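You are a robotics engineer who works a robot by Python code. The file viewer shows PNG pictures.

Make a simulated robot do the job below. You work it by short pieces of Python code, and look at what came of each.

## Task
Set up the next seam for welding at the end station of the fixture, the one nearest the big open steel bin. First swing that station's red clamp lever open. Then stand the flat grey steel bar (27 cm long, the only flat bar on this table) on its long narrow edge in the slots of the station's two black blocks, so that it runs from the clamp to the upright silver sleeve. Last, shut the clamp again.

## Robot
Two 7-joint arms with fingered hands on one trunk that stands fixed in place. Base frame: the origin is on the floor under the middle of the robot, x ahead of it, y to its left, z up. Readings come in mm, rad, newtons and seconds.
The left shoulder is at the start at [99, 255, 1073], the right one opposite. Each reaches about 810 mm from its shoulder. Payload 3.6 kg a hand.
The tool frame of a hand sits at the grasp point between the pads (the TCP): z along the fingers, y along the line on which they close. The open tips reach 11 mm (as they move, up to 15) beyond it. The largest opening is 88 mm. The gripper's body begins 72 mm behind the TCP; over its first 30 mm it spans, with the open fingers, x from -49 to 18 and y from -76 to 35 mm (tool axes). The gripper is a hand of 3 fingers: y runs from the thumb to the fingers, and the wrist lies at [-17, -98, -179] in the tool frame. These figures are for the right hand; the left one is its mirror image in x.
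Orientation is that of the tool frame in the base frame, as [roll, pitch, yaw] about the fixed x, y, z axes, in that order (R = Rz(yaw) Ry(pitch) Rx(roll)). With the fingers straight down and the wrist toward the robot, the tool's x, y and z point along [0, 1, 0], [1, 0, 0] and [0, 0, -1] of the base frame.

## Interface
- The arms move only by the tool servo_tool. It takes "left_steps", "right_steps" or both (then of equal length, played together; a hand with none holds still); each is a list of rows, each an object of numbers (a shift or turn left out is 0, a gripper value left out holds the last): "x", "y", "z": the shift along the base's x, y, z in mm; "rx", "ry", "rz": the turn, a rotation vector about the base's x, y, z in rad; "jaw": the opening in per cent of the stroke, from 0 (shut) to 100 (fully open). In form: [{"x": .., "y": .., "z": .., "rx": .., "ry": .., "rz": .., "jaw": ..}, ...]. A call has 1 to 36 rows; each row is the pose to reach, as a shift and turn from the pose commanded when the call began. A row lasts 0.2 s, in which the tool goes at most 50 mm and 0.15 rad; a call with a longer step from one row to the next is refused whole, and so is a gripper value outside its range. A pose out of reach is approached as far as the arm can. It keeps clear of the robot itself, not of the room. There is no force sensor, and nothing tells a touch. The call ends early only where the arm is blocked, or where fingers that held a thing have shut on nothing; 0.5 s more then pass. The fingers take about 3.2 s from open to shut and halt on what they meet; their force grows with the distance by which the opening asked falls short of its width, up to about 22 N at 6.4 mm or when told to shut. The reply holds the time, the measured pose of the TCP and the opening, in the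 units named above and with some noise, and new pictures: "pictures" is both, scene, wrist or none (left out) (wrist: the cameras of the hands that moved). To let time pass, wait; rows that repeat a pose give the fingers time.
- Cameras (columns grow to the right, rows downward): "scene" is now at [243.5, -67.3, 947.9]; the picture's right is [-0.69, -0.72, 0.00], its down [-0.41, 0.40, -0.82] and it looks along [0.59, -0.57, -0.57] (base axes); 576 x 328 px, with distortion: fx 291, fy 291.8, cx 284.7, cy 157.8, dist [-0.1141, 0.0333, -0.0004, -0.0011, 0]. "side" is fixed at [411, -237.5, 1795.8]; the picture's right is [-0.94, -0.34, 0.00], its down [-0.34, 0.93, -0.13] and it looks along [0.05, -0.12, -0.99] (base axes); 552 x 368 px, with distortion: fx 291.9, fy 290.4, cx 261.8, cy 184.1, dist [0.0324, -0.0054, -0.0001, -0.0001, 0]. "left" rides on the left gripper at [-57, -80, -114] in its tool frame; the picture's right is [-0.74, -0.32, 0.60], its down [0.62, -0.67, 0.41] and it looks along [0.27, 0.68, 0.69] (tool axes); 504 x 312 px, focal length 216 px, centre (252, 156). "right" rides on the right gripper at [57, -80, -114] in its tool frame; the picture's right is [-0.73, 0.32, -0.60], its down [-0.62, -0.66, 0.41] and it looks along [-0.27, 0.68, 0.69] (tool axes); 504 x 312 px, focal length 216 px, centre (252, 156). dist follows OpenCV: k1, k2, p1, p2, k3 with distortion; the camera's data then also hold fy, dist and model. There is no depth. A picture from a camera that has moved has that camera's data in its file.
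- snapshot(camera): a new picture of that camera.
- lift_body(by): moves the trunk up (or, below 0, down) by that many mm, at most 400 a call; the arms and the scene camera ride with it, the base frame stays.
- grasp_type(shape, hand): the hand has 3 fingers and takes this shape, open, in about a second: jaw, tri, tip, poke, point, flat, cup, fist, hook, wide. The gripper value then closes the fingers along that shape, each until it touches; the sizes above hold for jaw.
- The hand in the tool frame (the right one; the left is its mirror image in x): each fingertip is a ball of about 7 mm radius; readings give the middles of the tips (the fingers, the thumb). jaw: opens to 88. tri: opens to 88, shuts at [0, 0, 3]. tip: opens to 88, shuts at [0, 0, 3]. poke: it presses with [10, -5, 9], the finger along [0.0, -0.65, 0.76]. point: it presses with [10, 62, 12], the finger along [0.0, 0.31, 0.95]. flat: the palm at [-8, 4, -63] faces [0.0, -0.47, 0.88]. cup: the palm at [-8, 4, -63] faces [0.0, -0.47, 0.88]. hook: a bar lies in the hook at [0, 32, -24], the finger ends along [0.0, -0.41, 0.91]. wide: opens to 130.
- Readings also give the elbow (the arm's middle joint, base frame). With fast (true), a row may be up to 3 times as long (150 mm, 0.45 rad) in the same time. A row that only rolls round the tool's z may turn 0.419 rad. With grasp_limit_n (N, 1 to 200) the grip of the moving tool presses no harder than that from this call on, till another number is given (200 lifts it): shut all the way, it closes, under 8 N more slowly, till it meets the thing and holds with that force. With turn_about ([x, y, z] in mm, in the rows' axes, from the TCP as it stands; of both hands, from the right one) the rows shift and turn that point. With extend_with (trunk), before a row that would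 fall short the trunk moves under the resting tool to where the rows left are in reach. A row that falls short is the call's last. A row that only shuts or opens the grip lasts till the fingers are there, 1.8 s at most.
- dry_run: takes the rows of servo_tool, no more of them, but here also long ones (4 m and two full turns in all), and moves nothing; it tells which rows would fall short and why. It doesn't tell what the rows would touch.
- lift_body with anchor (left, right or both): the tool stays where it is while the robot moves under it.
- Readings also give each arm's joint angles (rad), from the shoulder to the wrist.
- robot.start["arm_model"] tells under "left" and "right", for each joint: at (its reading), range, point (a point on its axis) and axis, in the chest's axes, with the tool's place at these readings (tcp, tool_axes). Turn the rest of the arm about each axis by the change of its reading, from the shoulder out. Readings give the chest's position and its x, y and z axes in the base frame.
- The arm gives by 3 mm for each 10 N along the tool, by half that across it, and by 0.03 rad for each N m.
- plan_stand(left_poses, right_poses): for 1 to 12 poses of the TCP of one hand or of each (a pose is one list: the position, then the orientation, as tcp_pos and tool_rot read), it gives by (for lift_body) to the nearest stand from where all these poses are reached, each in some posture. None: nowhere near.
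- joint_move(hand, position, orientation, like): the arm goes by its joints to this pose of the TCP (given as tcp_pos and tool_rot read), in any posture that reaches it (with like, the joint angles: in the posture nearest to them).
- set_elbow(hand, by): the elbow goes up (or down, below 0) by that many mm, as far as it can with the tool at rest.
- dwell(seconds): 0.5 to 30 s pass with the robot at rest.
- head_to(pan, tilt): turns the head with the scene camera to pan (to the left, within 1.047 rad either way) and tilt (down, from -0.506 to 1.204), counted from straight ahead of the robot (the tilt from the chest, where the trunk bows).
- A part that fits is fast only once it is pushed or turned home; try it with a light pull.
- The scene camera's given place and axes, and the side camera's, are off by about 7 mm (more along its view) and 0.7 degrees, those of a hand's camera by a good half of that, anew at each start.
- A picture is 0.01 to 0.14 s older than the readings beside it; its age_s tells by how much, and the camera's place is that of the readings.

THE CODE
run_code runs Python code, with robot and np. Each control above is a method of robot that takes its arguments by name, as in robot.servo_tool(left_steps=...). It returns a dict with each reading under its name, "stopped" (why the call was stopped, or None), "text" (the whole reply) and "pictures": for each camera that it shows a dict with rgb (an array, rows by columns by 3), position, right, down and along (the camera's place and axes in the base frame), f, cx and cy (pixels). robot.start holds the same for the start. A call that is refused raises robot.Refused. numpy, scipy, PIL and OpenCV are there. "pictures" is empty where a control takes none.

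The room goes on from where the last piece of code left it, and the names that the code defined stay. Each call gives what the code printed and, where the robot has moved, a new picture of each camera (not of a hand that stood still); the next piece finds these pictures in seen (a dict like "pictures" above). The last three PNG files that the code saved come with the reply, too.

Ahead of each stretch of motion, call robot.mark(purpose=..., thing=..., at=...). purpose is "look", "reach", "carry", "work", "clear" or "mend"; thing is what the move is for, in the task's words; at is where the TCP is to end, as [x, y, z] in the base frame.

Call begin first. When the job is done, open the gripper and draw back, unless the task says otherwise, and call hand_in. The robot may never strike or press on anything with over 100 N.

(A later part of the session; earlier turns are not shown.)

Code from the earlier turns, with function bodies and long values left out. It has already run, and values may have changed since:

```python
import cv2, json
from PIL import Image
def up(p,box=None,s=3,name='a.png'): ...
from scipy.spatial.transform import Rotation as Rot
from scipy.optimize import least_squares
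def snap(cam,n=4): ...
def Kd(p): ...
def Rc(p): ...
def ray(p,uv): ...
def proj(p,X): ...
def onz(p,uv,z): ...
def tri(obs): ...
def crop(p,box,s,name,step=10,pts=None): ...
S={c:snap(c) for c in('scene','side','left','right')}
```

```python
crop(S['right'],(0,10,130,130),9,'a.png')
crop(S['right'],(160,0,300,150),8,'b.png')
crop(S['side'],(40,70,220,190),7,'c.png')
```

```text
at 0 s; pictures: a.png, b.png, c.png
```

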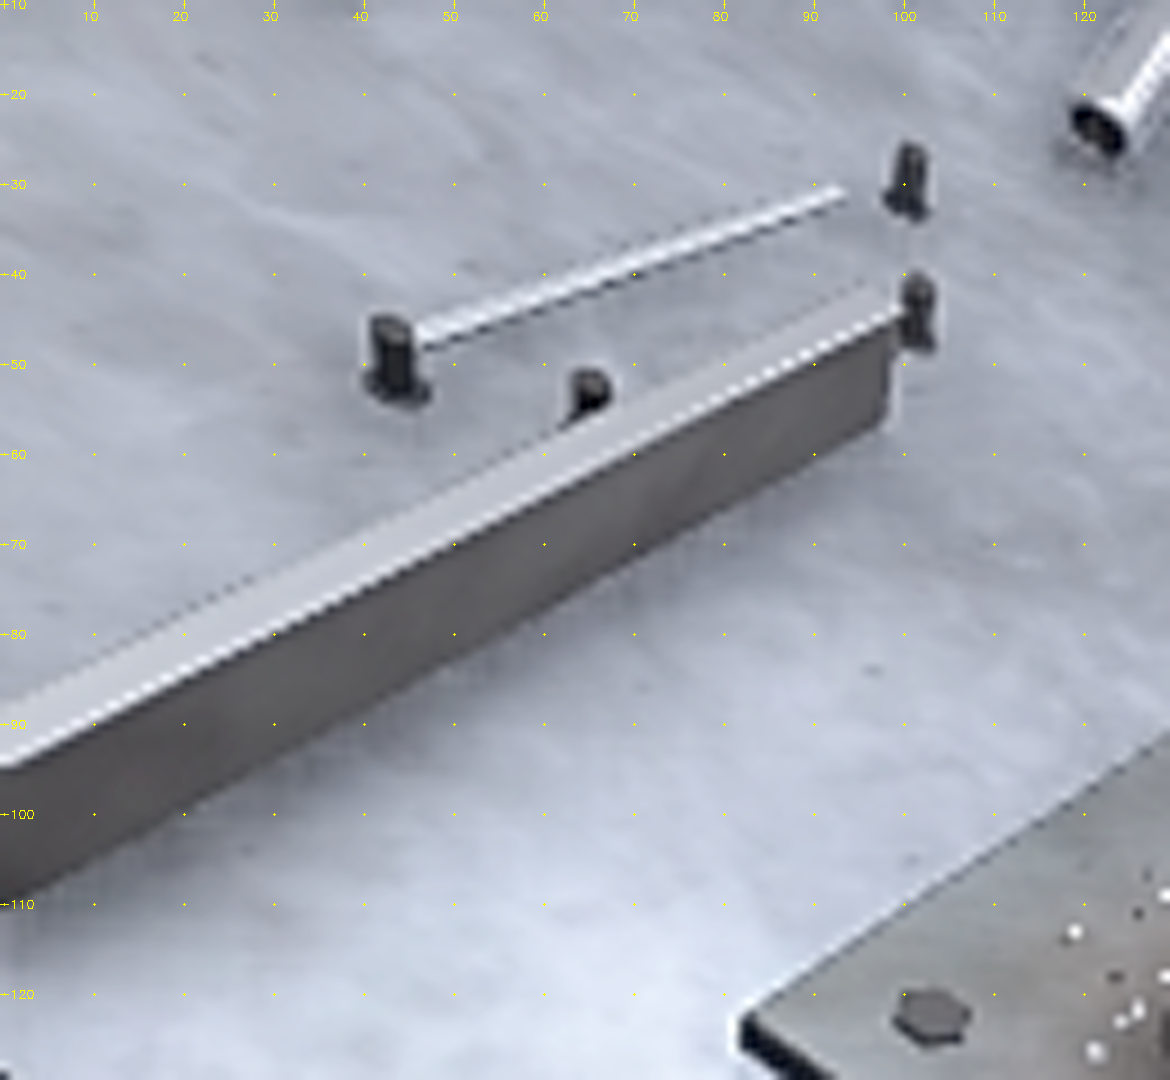

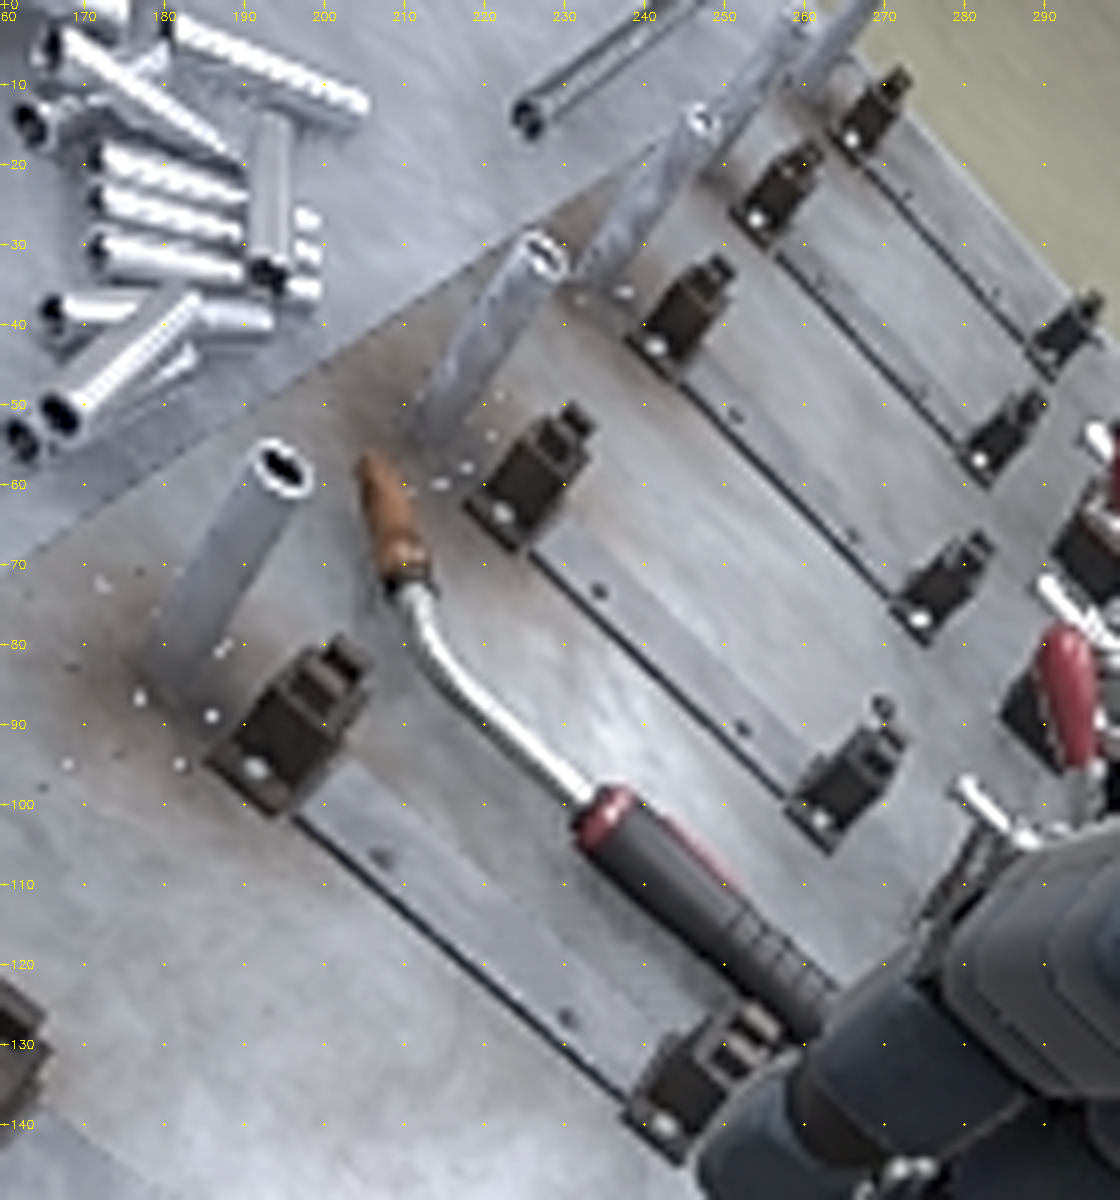

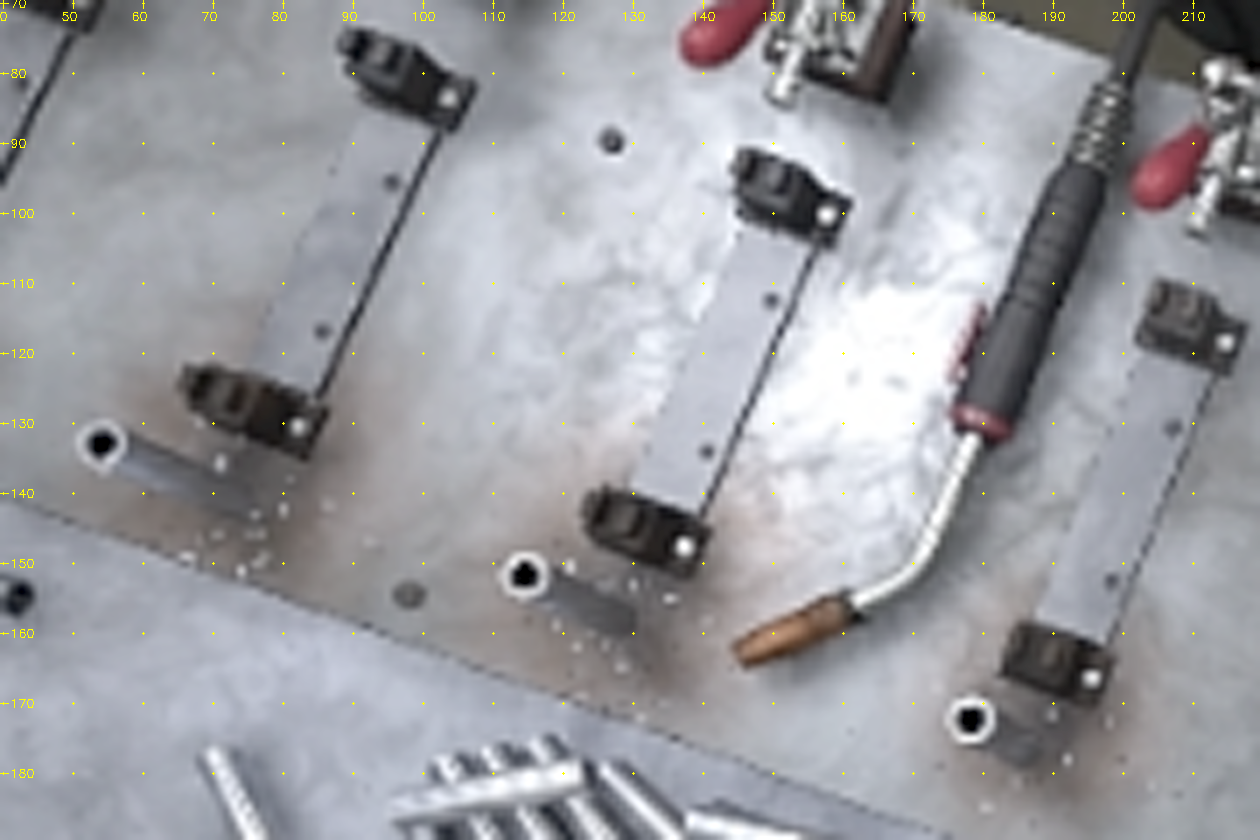

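```python
crop(S['scene'],(90,0,250,110),8,'a.png')
crop(S['left'],(280,0,504,130),6,'b.png')
crop(S['scene'],(380,70,480,140),8,'c.png')
```

```text
at 0 s; pictures: a.png, b.png, c.png
```

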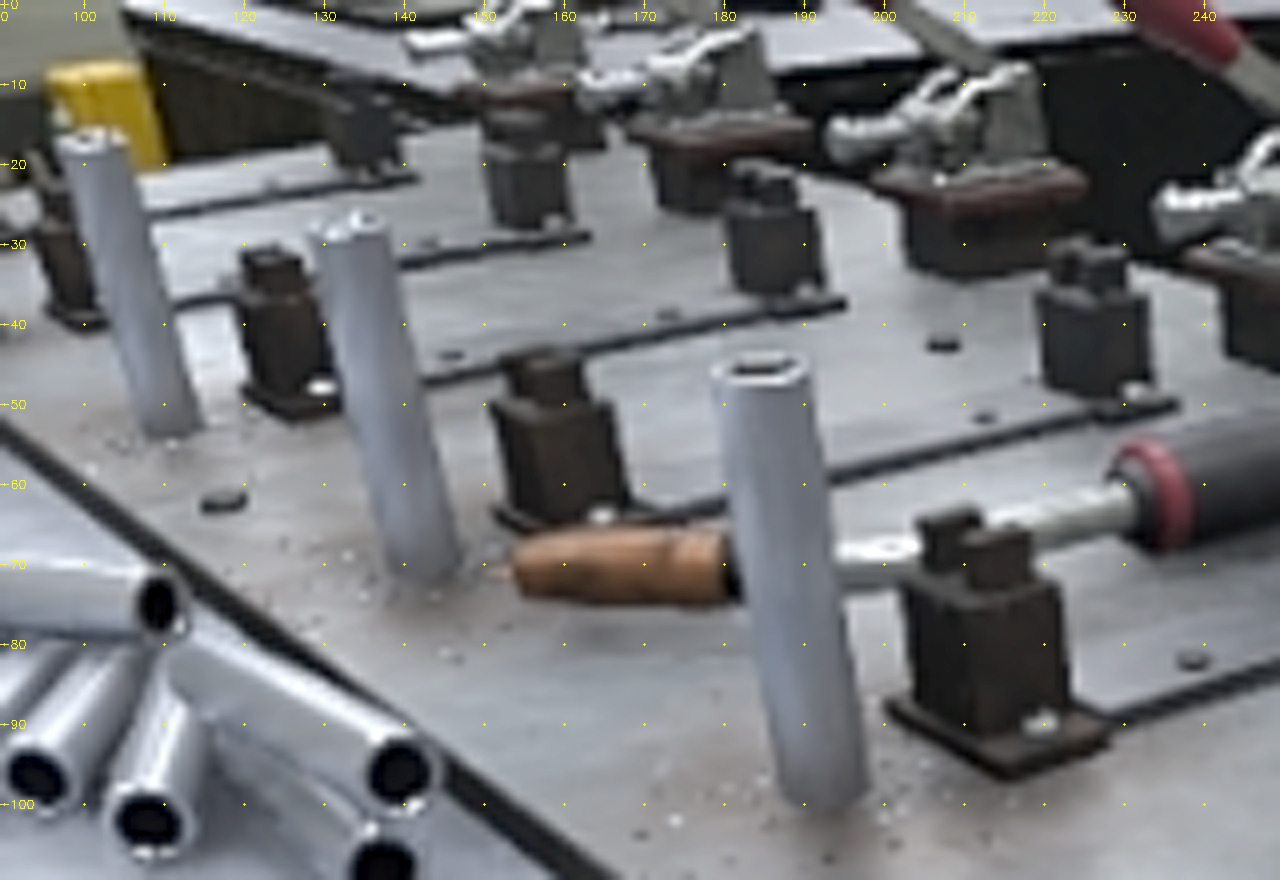

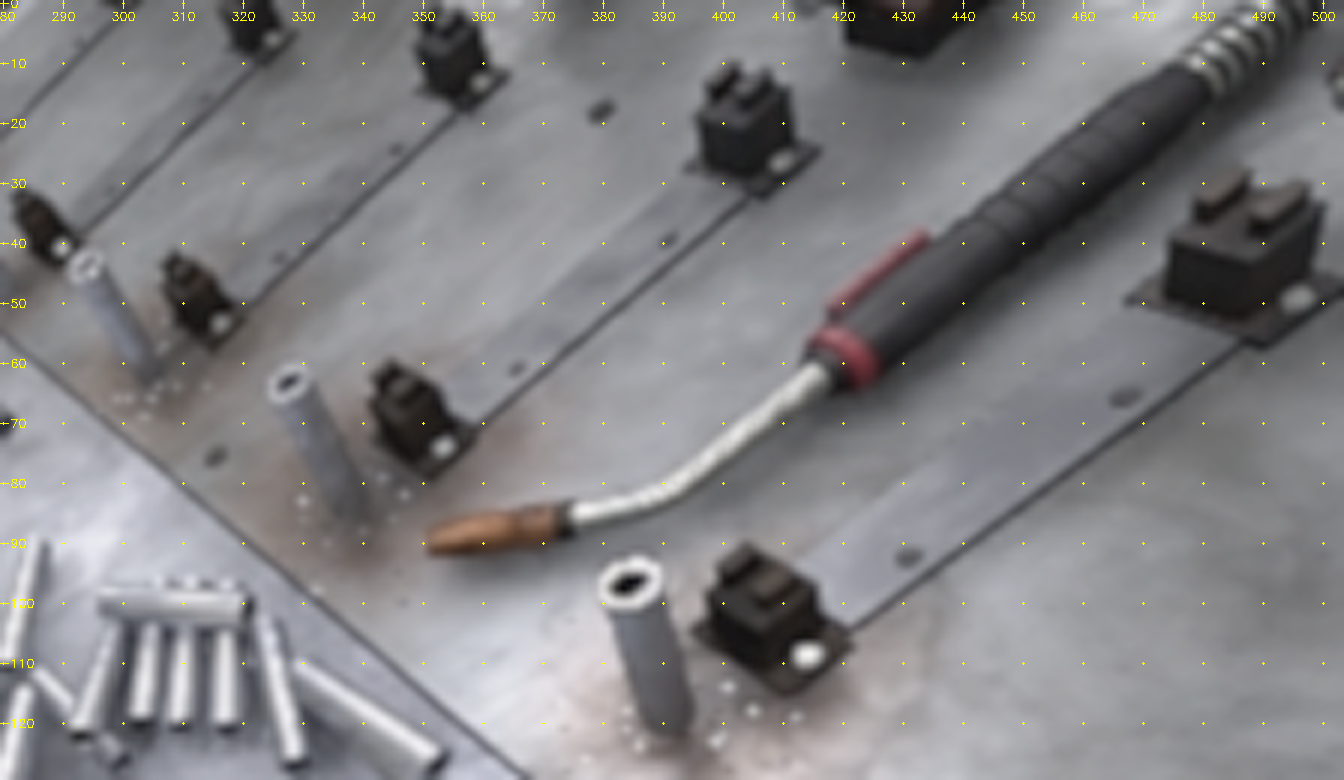

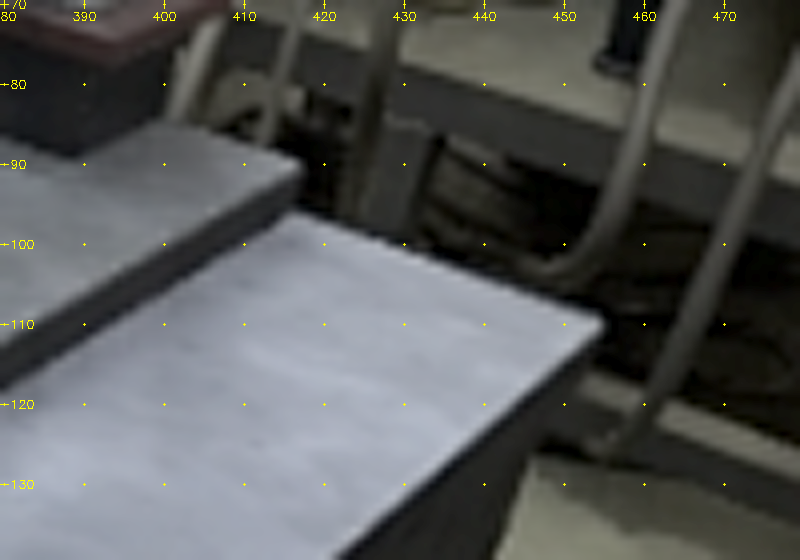

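```python
V={'sc':('scene',S['scene']),'sd':('side',S['side']),'l0':('left',S['left']),'r0':('right',S['right'])}
O={
'sl1':{'sc':(267.5,75.2),'sd':(236.8,190.6),'r0':(144.8,99.5),'l0':(479.7,152.0)},
'sl2':{'sc':(184.6,45.7),'sd':(178.2,172.3),'r0':(194.8,58.0),'l0':(384.4,96.7)},
'sl3':{'sc':(133.2,28.0),'sd':(114.6,151.6),'r0':(227.3,31.4),'l0':(327.7,63.4)},
'sl4':{'sc':(101.1,16.9),'sd':(54.0,132.8),'r0':(247.3,14.7),'l0':(293.8,43.8)},
'hex1':{'sc':(265.1,160.8),'sd':(245.4,207.6),'r0':(103.2,122.1),'l0':(473.2,200.2)},
'hex2':{'sc':(374.4,102.3),'sd':(270.2,140.0),'r0':(206.8,197.5)},
'hex3':{'sc':(117.4,61.7),'sd':(98.1,154.5),'l0':(315.4,75.6)},
'hex4':{'sc':(207.4,42.1),'sd':(127.0,89.6),'l0':(379.6,17.9),'r0':(269.9,87.6)},
'bA1':{'sc':(301.6,128.4),'sd':(249.0,183.0),'r0':(146.7,142.9)},
'bB1':{'sc':(370.9,94.3),'sd':(267.2,134.5),'r0':(215.9,194.5)},
'bA2':{'sc':(219.5,89.8),'sd':(195.5,166.3),'r0':(191.4,95.4),'l0':(414.0,108.6)},
'bB2':{'sc':(291.2,67.9),'sd':(214.6,118.3),'r0':(242.6,140.0),'l0':(495.7,49.2)},
'bA3':{'sc':(164.8,64.0),'sd':(137.4,147.5),'r0':(222.4,63.5),'l0':(353.3,73.9)},
'bB3':{'sc':(231.3,48.6),'sd':(157.8,100.2),'r0':(262.2,101.8),'l0':(409.8,26.4)},
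'bA4':{'sc':(129.6,48.0),'sd':(82.2,130.3),'r0':(241.5,42.7),'l0':(316.3,53.3)},
'bB4':{'sc':(190.0,36.0),'sd':(103.7,83.4),'r0':(274.5,76.9),'l0':(359.7,13.3)},
's11':{'sc':(319.0,115.4),'sd':(251.6,169.0),'r0':(169.2,155.2)},
's12':{'sc':(350.6,100.5),'sd':(259.8,146.9),'r0':(199.9,178.3)},
'pc':{'sc':(263.3,180.4),'sd':(249.4,216.0),'r0':(82.8,121.9),'l0':(473.1,218.6)},
'pcb':{'sc':(263.8,188.9),'r0':(81.6,125.6)},
'st1':{'sc':(74.6,149.0),'sd':(173.5,235.8),'r0':(100.9,26.4),'l0':(331.8,178.2)},
'st2':{'sc':(105.6,150.4),'sd':(186.5,230.4),'r0':(101.6,41.1),'l0':(350.3,180.8)},
'st3':{'sc':(122.8,183.6),'sd':(209.3,240.8),'r0':(65.0,51.8),'l0':(372.0,211.2)},
'st4':{'sc':(107.6,203.6),'sd':(212.6,249.8),'r0':(42.8,45.9),'l0':(368.8,225.0)},
# bar corners: far/near, +y side (p) / -y side (m), top
'bfp':{'sc':(113.6,145.0),'r0':(96.0,40.6),'l0':(358.3,184.4)},
'bfm':{'sc':(120.3,142.0),'r0':(99.0,44.9),'l0':(361.0,182.8)},
'bnp':{'sc':(251.3,271.2),'sd':(266.2,252.9),'l0':(477.0,302.8)},
'bnm':{'sc':(259.2,263.4),'sd':(267.1,249.9),'l0':(482.0,299.4)},
# ears of block A
'eA1':{'sc':(287.5,95.0),'r0':(161.7,125.0),'l0':(497.9,142.3)},
'eA2':{'sc':(296.9,98.9),'r0':(155.6,130.6)},
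'eB1':{'sc':(360.6,67.5),'r0':(230.2,178.6)},
'eB2':{'sc':(369.6,70.6),'r0':(226.0,185.0)},
'knob':{'sc':(381.0,21.5),'sd':(264.8,112.5),'r0':(259.6,177.3)},
'plg':{'sc':(376.2,62.5),'r0':(242.6,190.4),'sd':(265.0,118.3)},
}
SIG={'scene':(5,8,0.010),'side':(5,8,0.010),'left':(3,4,0.006),'right':(3,4,0.006)}
CAMS=['scene','side','left','right']
def corr(p,e):
    q=dict(p);R=Rc(p);q['position']=np.array(p['position'])+R.T@e[:3]
    R2=Rot.from_rotvec(e[3:]).as_matrix()@R
    q['right'],q['down'],q['along']=R2; return q
LEVEL=[['sl1','sl2','sl3','sl4'],['hex1','hex2','hex3','hex4'],['bA1','bB1','bA2','bB2','bA3','bB3','bA4','bB4'],['st1','st2','st3','st4'],['bfp','bfm','bnp','bnm'],['eA1','eA2','eB1','eB2'],['s11','s12']]
W={'knob':1.5,'plg':1.5}
FIX={}
def BA():
    global E,X
    names=list(O); X0=np.array([tri([(V[v][1],np.array(uv)) for v,uv in O[n].items()])[0] if n not in FIX else FIX[n][0] for n in names])
    def f(x):
        E={c:x[6*i:6*i+6] for i,c in enumerate(CAMS)};X=dict(zip(names,x[24:].reshape(-1,3)));r=[]
        for v,(c,p) in V.items():
            q=corr(p,E[c]);ns=[n for n in names if v in O[n]]
            if ns: r.append(((proj(q,[X[n] for n in ns])-np.array([O[n][v] for n in ns]))/np.array([[W.get(n,0.35)] for n in ns])).ravel())
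        for c in CAMS:
            s=SIG[c];r.append(E[c]/np.array([s[0],s[0],s[1],s[2],s[2],s[2]]))
        for g in LEVEL:
            z=np.array([X[n][2] for n in g]);r.append((z-z.mean())/0.3)
        for n,(x0,s) in FIX.items(): r.append((X[n]-x0)/s)
        return np.concatenate(r)
    sol=least_squares(f,np.r_[np.zeros(24),X0.ravel()],loss='soft_l1',f_scale=2,x_scale='jac')
    x=sol.x;E={c:x[6*i:6*i+6] for i,c in enumerate(CAMS)};X=dict(zip(names,x[24:].reshape(-1,3)))
    C=np.linalg.inv(sol.jac.T@sol.jac);sd=np.sqrt(np.diag(C))[24:].reshape(-1,3)
    for c in CAMS: print(c,E[c][:3].round(1),np.degrees(E[c][3:]).round(2))
    for i,n in enumerate(names):
        print(n,X[n].round(1),sd[i].round(1),{v:tuple((proj(corr(V[v][1],E[V[v][0]]),X[n])[0]-uv).round(1).tolist()) for v,uv in O[n].items()})
np.set_printoptions(suppress=True,linewidth=200)
BA()
print(np.linalg.norm(X['bfp']-X['bnp']),np.linalg.norm(X['bfm']-X['bnm']),np.linalg.norm(X['bnp']-X['bnm']))
```

```text
scene [-2.5  0.6  0.7] [ 0.72 -0.68  0.75]
side [ 2.1 -0.5  2.3] [ 0.31  0.01 -0.01]
left [0.7 2.1 4.6] [-0.07  0.09 -0.07]
right [ 3.7 -0.5 -3.5] [ 0.01 -0.05  0.16]
sl1 [ 523.5 -306.7  813.8] [3.5 2.6 4.3] {'sc': (-0.1, -0.0), 'sd': (0.2, 0.1), 'r0': (0.1, 0.2), 'l0': (-0.1, 0.1)}
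sl2 [ 732.7 -298.1  813.8] [4.9 2.9 4.3] {'sc': (-0.2, 0.0), 'sd': (0.1, -0.1), 'r0': (0.1, 0.1), 'l0': (0.1, 0.1)}
sl3 [ 961.1 -290.1  813.7] [7.  3.4 4.3] {'sc': (-0.3, -0.2), 'sd': (0.2, 0.1), 'r0': (0.1, 0.1), 'l0': (0.1, -0.1)}
sl4 [1178.1 -280.7  813.8] [9.2 4.  4.3] {'sc': (-0.1, 0.2), 'sd': (0.2, -0.1), 'r0': (0.1, -0.1), 'l0': (-0.1, -0.1)}
hex1 [ 483.3 -265.3  718.4] [3.4 2.6 5. ] {'sc': (-0.2, -0.1), 'sd': (0.0, 0.0), 'r0': (-0.1, 0.1), 'l0': (0.1, -0.1)}
hex2 [ 484.1 -538.2  718.4] [3.6 3.9 5. ] {'sc': (0.0, -0.1), 'sd': (0.2, -0.0), 'r0': (-0.0, -0.1)}
hex3 [1068.1 -264.1  718.5] [8.2 3.8 5. ] {'sc': (0.1, 0.2), 'sd': (-0.0, -0.0), 'l0': (-0.1, 0.0)}
hex4 [1068.5 -535.8  718.5] [8.4 4.9 5. ] {'sc': (-0.0, 0.1), 'sd': (-0.1, 0.0), 'l0': (-0.0, 0.0), 'r0': (0.0, 0.2)}
bA1 [ 501.7 -354.9  724.6] [3.5 2.9 5. ] {'sc': (-0.1, 0.0), 'sd': (0.1, 0.1), 'r0': (0.1, 0.1)}
bB1 [ 502.  -552.8  724.5] [3.7 4.  5. ] {'sc': (0.1, -0.0), 'sd': (0.1, -0.1), 'r0': (-0.0, -0.2)}
bA2 [ 711.3 -345.8  724.6] [4.9 3.1 5. ] {'sc': (-0.1, 0.1), 'sd': (-0.1, -0.0), 'r0': (0.1, 0.1), 'l0': (0.1, 0.1)}
bB2 [ 710.7 -543.6  724.5] [5.1 4.2 5. ] {'sc': (0.3, -0.2), 'sd': (0.1, 0.0), 'r0': (0.0, 0.1), 'l0': (-0.3, 0.1)}
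bA3 [ 940.2 -338.2  724.6] [6.9 3.6 5. ] {'sc': (-0.1, -0.1), 'sd': (-0.2, -0.0), 'r0': (-0.0, 0.2), 'l0': (0.2, 0.1)}
bB3 [ 939.8 -535.2  724.5] [7.1 4.6 5. ] {'sc': (-0.0, -0.2), 'sd': (-0.1, 0.1), 'r0': (-0.2, 0.1), 'l0': (0.1, -0.1)}
bA4 [1156.5 -328.5  724.6] [9.1 4.1 5. ] {'sc': (-0.0, 0.1), 'sd': (-0.1, 0.0), 'r0': (0.2, 0.1), 'l0': (0.0, 0.1)}
bB4 [1156.5 -525.8  724.5] [9.3 5.  5. ] {'sc': (0.3, 0.0), 'sd': (-0.1, 0.1), 'r0': (-0.1, -0.4), 'l0': (0.0, -0.1)}
s11 [ 511.6 -408.   724.4] [3.6 3.1 5. ] {'sc': (0.1, 0.1), 'sd': (-0.0, -0.0), 'r0': (0.0, -0.1)}
s12 [ 511.5 -497.7  724.3] [3.7 3.7 5. ] {'sc': (0.0, 0.0), 'sd': (0.1, 0.0), 'r0': (0.1, -0.1)}
pc [ 459.4 -241.4  713.1] [3.2 2.6 5.1] {'sc': (-0.2, -0.1), 'sd': (-0.1, -0.0), 'r0': (-0.5, 0.4), 'l0': (0.1, -0.4)}
pcb [ 458.6 -241.2  699.6] [3.2 2.6 5.2] {'sc': (-0.1, -0.1), 'r0': (-0.1, 0.3)}
st1 [691.9 -80.3 718.3] [4.8 3.1 5.1] {'sc': (0.0, -0.2), 'sd': (-0.1, 0.1), 'r0': (-0.1, -0.0), 'l0': (0.0, 0.1)}
st2 [ 655.2 -114.   718.4] [4.5 2.9 5.1] {'sc': (0.1, -0.0), 'sd': (-0.1, 0.1), 'r0': (-0.0, 0.0), 'l0': (-0.0, 0.0)}
st3 [ 564.1 -107.2  718.4] [3.8 2.8 5.1] {'sc': (0.2, 0.2), 'sd': (-0.1, 0.2), 'r0': (-0.1, -0.1), 'l0': (-0.1, -0.3)}
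st4 [541.7 -81.6 718.4] [3.7 2.9 5.1] {'sc': (0.0, -0.0), 'sd': (-0.3, 0.1), 'r0': (0.0, -0.0), 'l0': (0.1, 0.1)}
bfp [ 626.3 -122.3  738.3] [4.3 2.9 4.9] {'sc': (-0.1, -0.4), 'r0': (-0.0, 0.4), 'l0': (-0.2, 0.4)}
bfm [ 625.6 -131.2  738.4] [4.3 2.8 4.9] {'sc': (0.0, 0.3), 'r0': (0.4, -0.8), 'l0': (0.4, 0.0)}
bnp [ 356.9 -141.7  738.4] [2.8 2.6 4.9] {'sc': (0.0, 0.0), 'sd': (0.2, -0.5), 'l0': (-0.2, 0.1)}
bnm [ 358.2 -151.   738.4] [2.8 2.6 4.9] {'sc': (0.0, 0.0), 'sd': (-0.2, -0.2), 'l0': (-0.1, 0.1)}
eA1 [ 533.3 -354.8  769. ] [3.6 2.8 4.7] {'sc': (0.1, -0.1), 'r0': (-0.1, -0.2), 'l0': (0.0, -0.1)}
eA2 [ 513.2 -354.5  769.1] [3.5 2.8 4.7] {'sc': (0.2, 0.2), 'r0': (0.2, -0.5)}
eB1 [ 533.9 -552.1  769.1] [3.9 4.1 4.7] {'sc': (-0.0, 0.1), 'r0': (0.0, -0.0)}
eB2 [ 512.4 -550.2  769.1] [3.8 4.  4.7] {'sc': (0.1, 0.2), 'r0': (0.1, -0.2)}
knob [ 524.8 -583.2  852. ] [4.7 5.2 4.9] {'sc': (-0.0, -0.0), 'sd': (-0.1, 0.2), 'r0': (0.1, 0.1)}
plg [ 525.3 -592.8  773.6] [4.9 5.7 5.8] {'sc': (-0.3, -0.1), 'r0': (-0.1, 0.2), 'sd': (0.3, -0.0)}
270.01212055426095 268.1944728379369 9.473490213969322
at 0 s; pictures: none, as the robot has not moved
```

```python
def C(v): return corr(V[v][1],E[V[v][0]])
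def rect(p,o,ax,ay,ra,rb,s=4,g=0.7):
    a=np.arange(ra[0],ra[1],np.sign(ra[1]-ra[0])/s);b=np.arange(rb[0],rb[1],np.sign(rb[1]-rb[0])/s)
    A,B=np.meshgrid(a,b);Pn=np.array(o)+A[...,None]*np.array(ax)+B[...,None]*np.array(ay)
    uv=proj(p,Pn.reshape(-1,3)).reshape(A.shape+(2,)).astype(np.float32)
    im=cv2.remap(p['rgb'],uv[...,0],uv[...,1],cv2.INTER_CUBIC);im=(255*(im/255.)**g).astype(np.uint8)
    for aa in range(int(np.ceil(min(ra)/10)*10),int(max(ra)),10):
        x=int(abs(aa-ra[0])*s)
        if aa%20==0: cv2.putText(im,str(aa),(x-16,12),0,0.4,(255,255,0),1)
        for bb in range(int(np.ceil(min(rb)/10)*10),int(max(rb)),10):
            y=int(abs(bb-rb[0])*s);cv2.circle(im,(x,y),1,(255,255,0),-1)
            if bb%20==0: cv2.putText(im,str(bb),(0,y+4),0,0.4,(255,255,0),1)
    return im
OFF=[np.zeros(3)]+[np.mean([X[n+str(i)]-X[n+'1'] for n in('sl','bA','bB')],0)*[1,1,0] for i in(2,3,4)]
print(OFF)
ims=[rect(C(v),OFF[i]+[523.5,0,0],[0,1,0],[0,0,1],(-540,-700),(890,710),3) for v,i in[('sc',0),('sc',1),('sc',2),('r0',0),('r0',2),('sd',3)]]
Image.fromarray(np.vstack([np.hstack(ims[:3]),np.hstack(ims[3:])])).save('a.png')
def sh(p,o): q=dict(p);q['position']=p['position']-o;return q
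print(tri([(C('sc'),np.array((403.8,48.8))),(sh(C('sc'),OFF[1]),np.array((323.8,30.0))),(sh(C('sc'),OFF[2]),np.array((260.5,17))),(C('sd'),np.array((276.7,99.5))),(sh(C('sd'),OFF[1]),np.array((221.2,82.2)))]))
print(tri([(C('sc'),np.array((397,41.5))),(sh(C('sc'),OFF[1]),np.array((315.4,24.0))),(sh(C('sc'),OFF[2]),np.array((252.6,12)))]))
crop(S['side'],(0,10,180,100),8,'b.png')
```

```text
[array([0., 0., 0.]), array([209.18669409,   8.9318196 ,   0.        ]), array([437.96311445,  16.94468809,  -0.        ]), array([654.65269967,  26.44050055,  -0.        ])]
(array([ 507.67373322, -666.53605419,  793.87590714]), [array([-0.5, -0.4]), array([-0.6,  0.1]), array([0.2, 0.2]), array([ 0.3, -0.2]), array([0.3, 0.2])])
(array([ 513.10994089, -641.59308488,  810.06597092]), [array([-0. ,  0.1]), array([-0., -0.]), array([ 0. , -0.1])])
at 0 s; pictures: a.png, b.png
```

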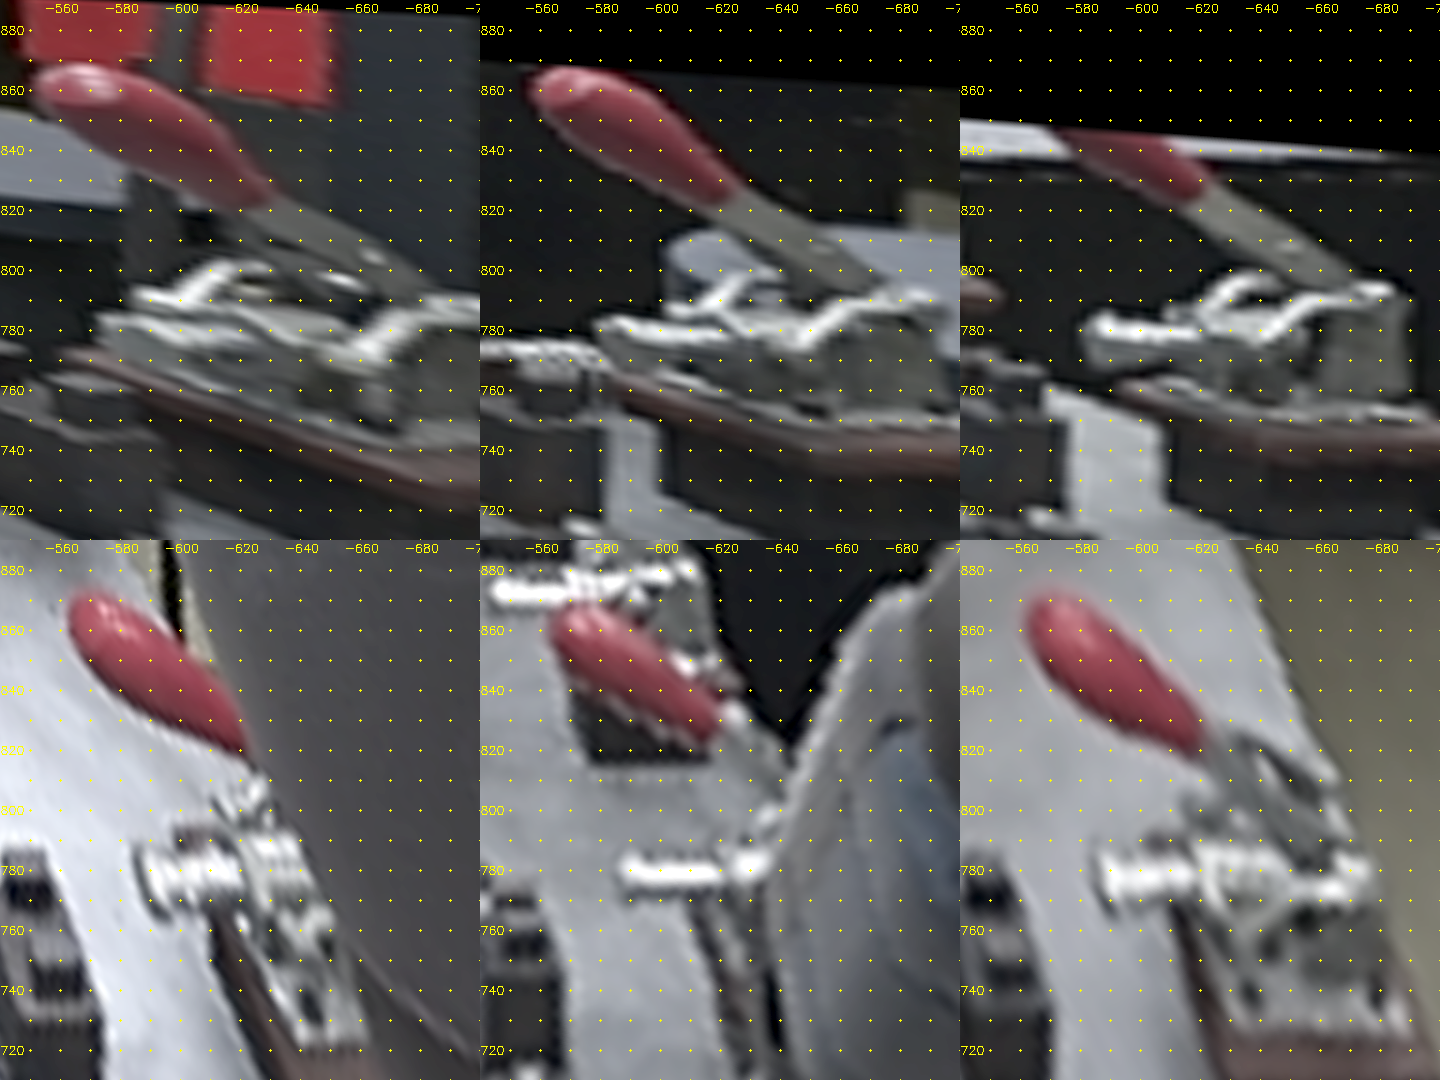

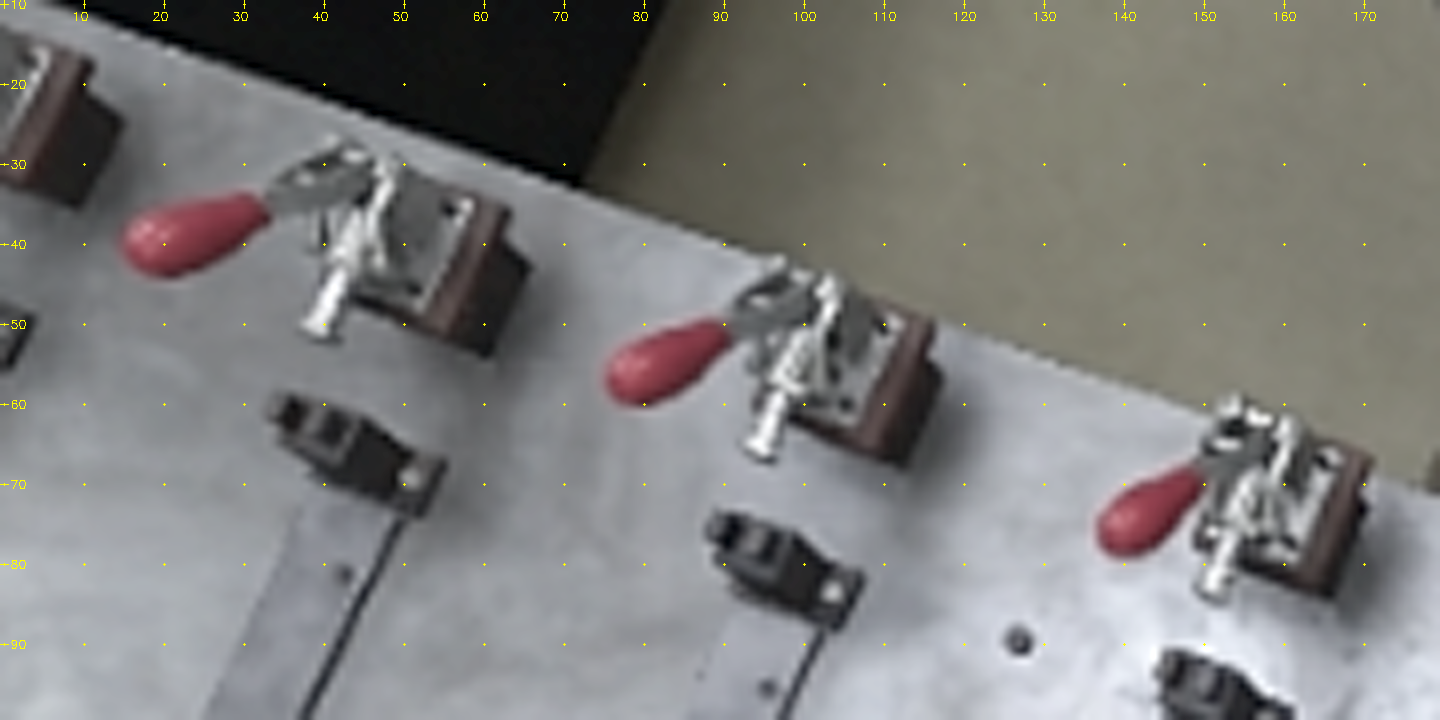

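```python
from scipy.spatial.transform import Slerp
R0=Rot.from_matrix(np.array([[0,1,0],[1,0,0],[0,0,-1.]]).T)
def rpy(v): return Rot.from_euler('xyz',v)
cmd={'p':np.array(robot.start['right_tcp_pos'],float),'R':rpy(robot.start['right_tool_rot']),'j':100}
def tilt(a): return Rot.from_rotvec([-np.radians(a),0,0])*R0
print(tilt(35).as_matrix().round(2))
def rows_of(poses):
    out=[]
    for p,R,j in poses:
        d=np.array(p)-cmd['p'];rv=(R*cmd['R'].inv()).as_rotvec()
        r=dict(x=float(d[0]),y=float(d[1]),z=float(d[2]),rx=float(rv[0]),ry=float(rv[1]),rz=float(rv[2]))
        if j is not None: r['jaw']=float(j)
        out.append(r)
    return out
PIV=np.array([523.5,-667,792.])
def lev(th,a,r=98):
    R=tilt(a);t=np.radians(th)
    return PIV+r*np.array([0,np.cos(t),np.sin(t)])-3*R.apply([0,0,1]),R
g,Rg=lev(35.5,35);pre=g-65*Rg.apply([0,0,1])
print(g,pre)
for aend in(20,10,0):
    ps=[(pre,Rg,None),(g,Rg,None)]+[lev(th,np.interp(th,[35.5,110],[35,aend]))+(None,) for th in range(45,171,10)]
    r=robot.dry_run(right_steps=rows_of(ps));print(aend,r['text'])
```

```text
[[ 0.    1.    0.  ]
 [ 0.82  0.   -0.57]
 [-0.57  0.   -0.82]]
[ 523.5        -585.49594989  851.36634579] [ 523.5        -548.21348153  904.61122867]
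20 every row is in reach
right fingertips at the last pose, as now bent (base frame): [[573.0, -751.0, 816.0], [573.0, -770.0, 823.0], [471.0, -760.0, 821.0]]
10 every row is in reach
right fingertips at the last pose, as now bent (base frame): [[573.0, -751.0, 818.0], [573.0, -771.0, 821.0], [471.0, -761.0, 821.0]]
0 right hand would fall short: row 13, 14, 15 (row 13: joint 1, 5 at its end (1 is at the shoulder); short by 10.0 mm and 0.0 rad; the last pose is in reach with the trunk moved by -100.0 mm; with extend_with the robot looks for a place from which the rows are in reach)
right fingertips at the last pose, as now bent (base frame): [[573.0, -751.0, 819.0], [573.0, -771.0, 819.0], [471.0, -761.0, 821.0]]
at 0 s; pictures: scene, side
```

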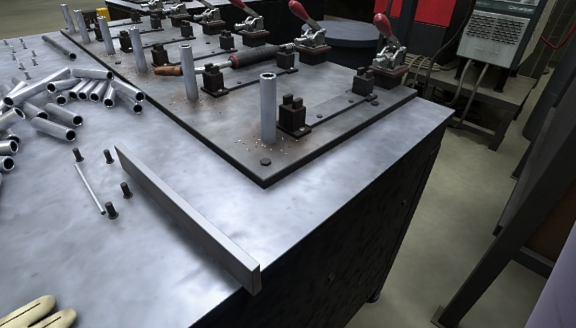

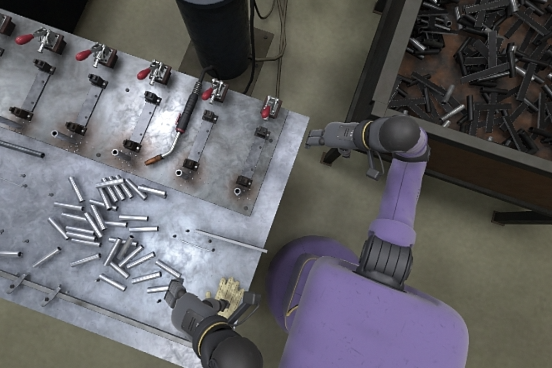

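```python
from scipy.interpolate import PchipInterpolator, CubicSpline
LOG=[]
def path(ways,vmax=40,wmax=0.12,j=None,jr=(0,1),ease=True,n=None):
    """smooth path from commanded pose through ways [(p,R)]"""
    ps=np.array([cmd['p']]+[np.array(w[0],float) for w in ways]);Rs=[cmd['R']]+[w[1] for w in ways]
    rv=np.array([(R*Rs[0].inv()).as_rotvec() for R in Rs])
    d=[max(np.linalg.norm(ps[i+1]-ps[i])/vmax,(Rs[i+1]*Rs[i].inv()).magnitude()/wmax,1e-3) for i in range(len(ways))]
    t=np.r_[0,np.cumsum(d)];fp=PchipInterpolator(t,ps);fr=PchipInterpolator(t,rv)
    n=n or int(min(36,max(2,np.ceil(t[-1]*1.3))))
    u=np.linspace(0,1,1001);v=np.clip(np.minimum(u,1-u)/0.22,0.05,1);s=np.cumsum(v);s=(s-s[0])/(s[-1]-s[0])
    out=[]
    for k in range(1,n+1):
        tt=np.interp(k/n,u,s)*t[-1]
        jj=None if j is None else float(np.interp(k/n,jr,[cmd['j'],j]))
        out.append((fp(tt),Rot.from_rotvec(fr(tt))*Rs[0],jj))
    return out
def go(poses,**kw):
    r=robot.servo_tool(right_steps=rows_of(poses),**kw);LOG.append(r)
    cmd['p'],cmd['R']=np.array(poses[-1][0],float),poses[-1][1]
    js=[p[2] for p in poses if p[2] is not None]
    if js: cmd['j']=js[-1]
    print(r['text']);print('stopped',r['stopped'],'| cmd',cmd['p'].round(1),'err',(np.array(r['right_tcp_pos'])-cmd['p']).round(1),(rpy(r['right_tool_rot'])*cmd['R'].inv()).as_rotvec().round(3))
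    return r
robot.mark(purpose='look',thing='red clamp lever of the end station',at=cmd['p'].tolist())
r=robot.head_to(pan=-0.86,tilt=0.42);print(r['text'])
V['sc1']=('scene',snap('scene'))
robot.mark(purpose='reach',thing='red clamp lever',at=g.round(1).tolist())
r=go(path([(pre+[-35,30,55],tilt(29)),(pre,Rg)],j=62))
V['sc2']=('scene',snap('scene'));V['r2']=('right',snap('right'));V['sd2']=('side',snap('side'));RD={'2':r}
def tips(r): return np.array(r['right_tcp_pos'])+rpy(r['right_tool_rot']).apply(np.array(r['right_fingertips']))
pts=np.vstack([list(X.values()),tips(r),PIV])
crop(C('r2'),(0,0,330,312),4,'a.png',20,pts);crop(C('sc2'),(220,20,420,220),6,'b.png',10,pts);crop(C('sd2'),(220,70,340,190),8,'c.png',10,pts)
```

```text
clock: 1.1
left_tcp_pos: [472.2, -60.3, 1183.9]
left_tool_rot: [-3.141, -0.001, 1.57]
left_gripper_width: 87.8
left_shape: jaw
left_fingertips: [[-9.9, 50.9, 3.1], [10.3, 50.9, 3.8], [0.4, -51.2, 0.5]]
left_joint angles: [2.229, -0.068, -1.082, 1.391, 1.262, -2.016, 1.339]
left_elbow: [372.9, 206.9, 1221.0]
right_tcp_pos: [315.5, -472.0, 1064.2]
right_tool_rot: [-3.14, -0.001, 1.569]
right_gripper_width: 87.8
right_shape: jaw
right_fingertips: [[9.9, 51.0, 2.6], [-9.9, 51.1, 2.5], [0.1, -51.2, 1.2]]
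right_joint angles: [-0.082, 1.232, 1.342, 2.251, 1.653, -1.991, 0.382]
right_elbow: [81.2, -560.4, 999.7]
trunk travel left (down, up): [-218.0, 539.0]
chest position: [81.7, -1.7, 1075.2]
chest axes: [[0.9782, 0.0003, -0.2078], [0.0, 1.0, 0.0016], [0.2078, -0.0016, 0.9782]]
head pan, tilt: [-0.86, 0.421]
clock: 4.3
left_tcp_pos: [472.2, -60.3, 1184.0]
left_tool_rot: [-3.141, 0.001, 1.57]
left_gripper_width: 87.8
left_shape: jaw
left_fingertips: [[-9.9, 50.9, 3.1], [10.3, 50.9, 3.8], [0.4, -51.2, 0.5]]
left_joint angles: [2.231, -0.068, -1.08, 1.391, 1.262, -2.018, 1.339]
left_elbow: [372.9, 206.9, 1221.0]
right_tcp_pos: [522.7, -547.3, 906.9]
right_tool_rot: [3.139, 0.607, 1.571]
right_gripper_width: 54.8
right_shape: jaw
right_fingertips: [[10.2, 35.3, 4.2], [-9.7, 35.5, 4.5], [0.0, -35.4, 2.6]]
right_joint angles: [-0.579, 1.682, 0.709, 1.974, 0.771, -1.164, 0.494]
right_elbow: [151.6, -561.4, 1097.6]
right joints allow a turn about the tool's z of: [2.443, -3.316]
trunk travel left (down, up): [-218.0, 539.0]
chest position: [83.5, -0.9, 1075.9]
chest axes: [[0.978, 0.0004, -0.2086], [0.0, 1.0, 0.0016], [0.2086, -0.0016, 0.978]]
head pan, tilt: [-0.86, 0.421]
stopped None | cmd [ 523.5 -548.2  904.6] err [-0.8  0.9  2.3] [ 0.004 -0.002  0.002]
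at 4 s; pictures: scene, right, side, a.png, b.png, c.png
```

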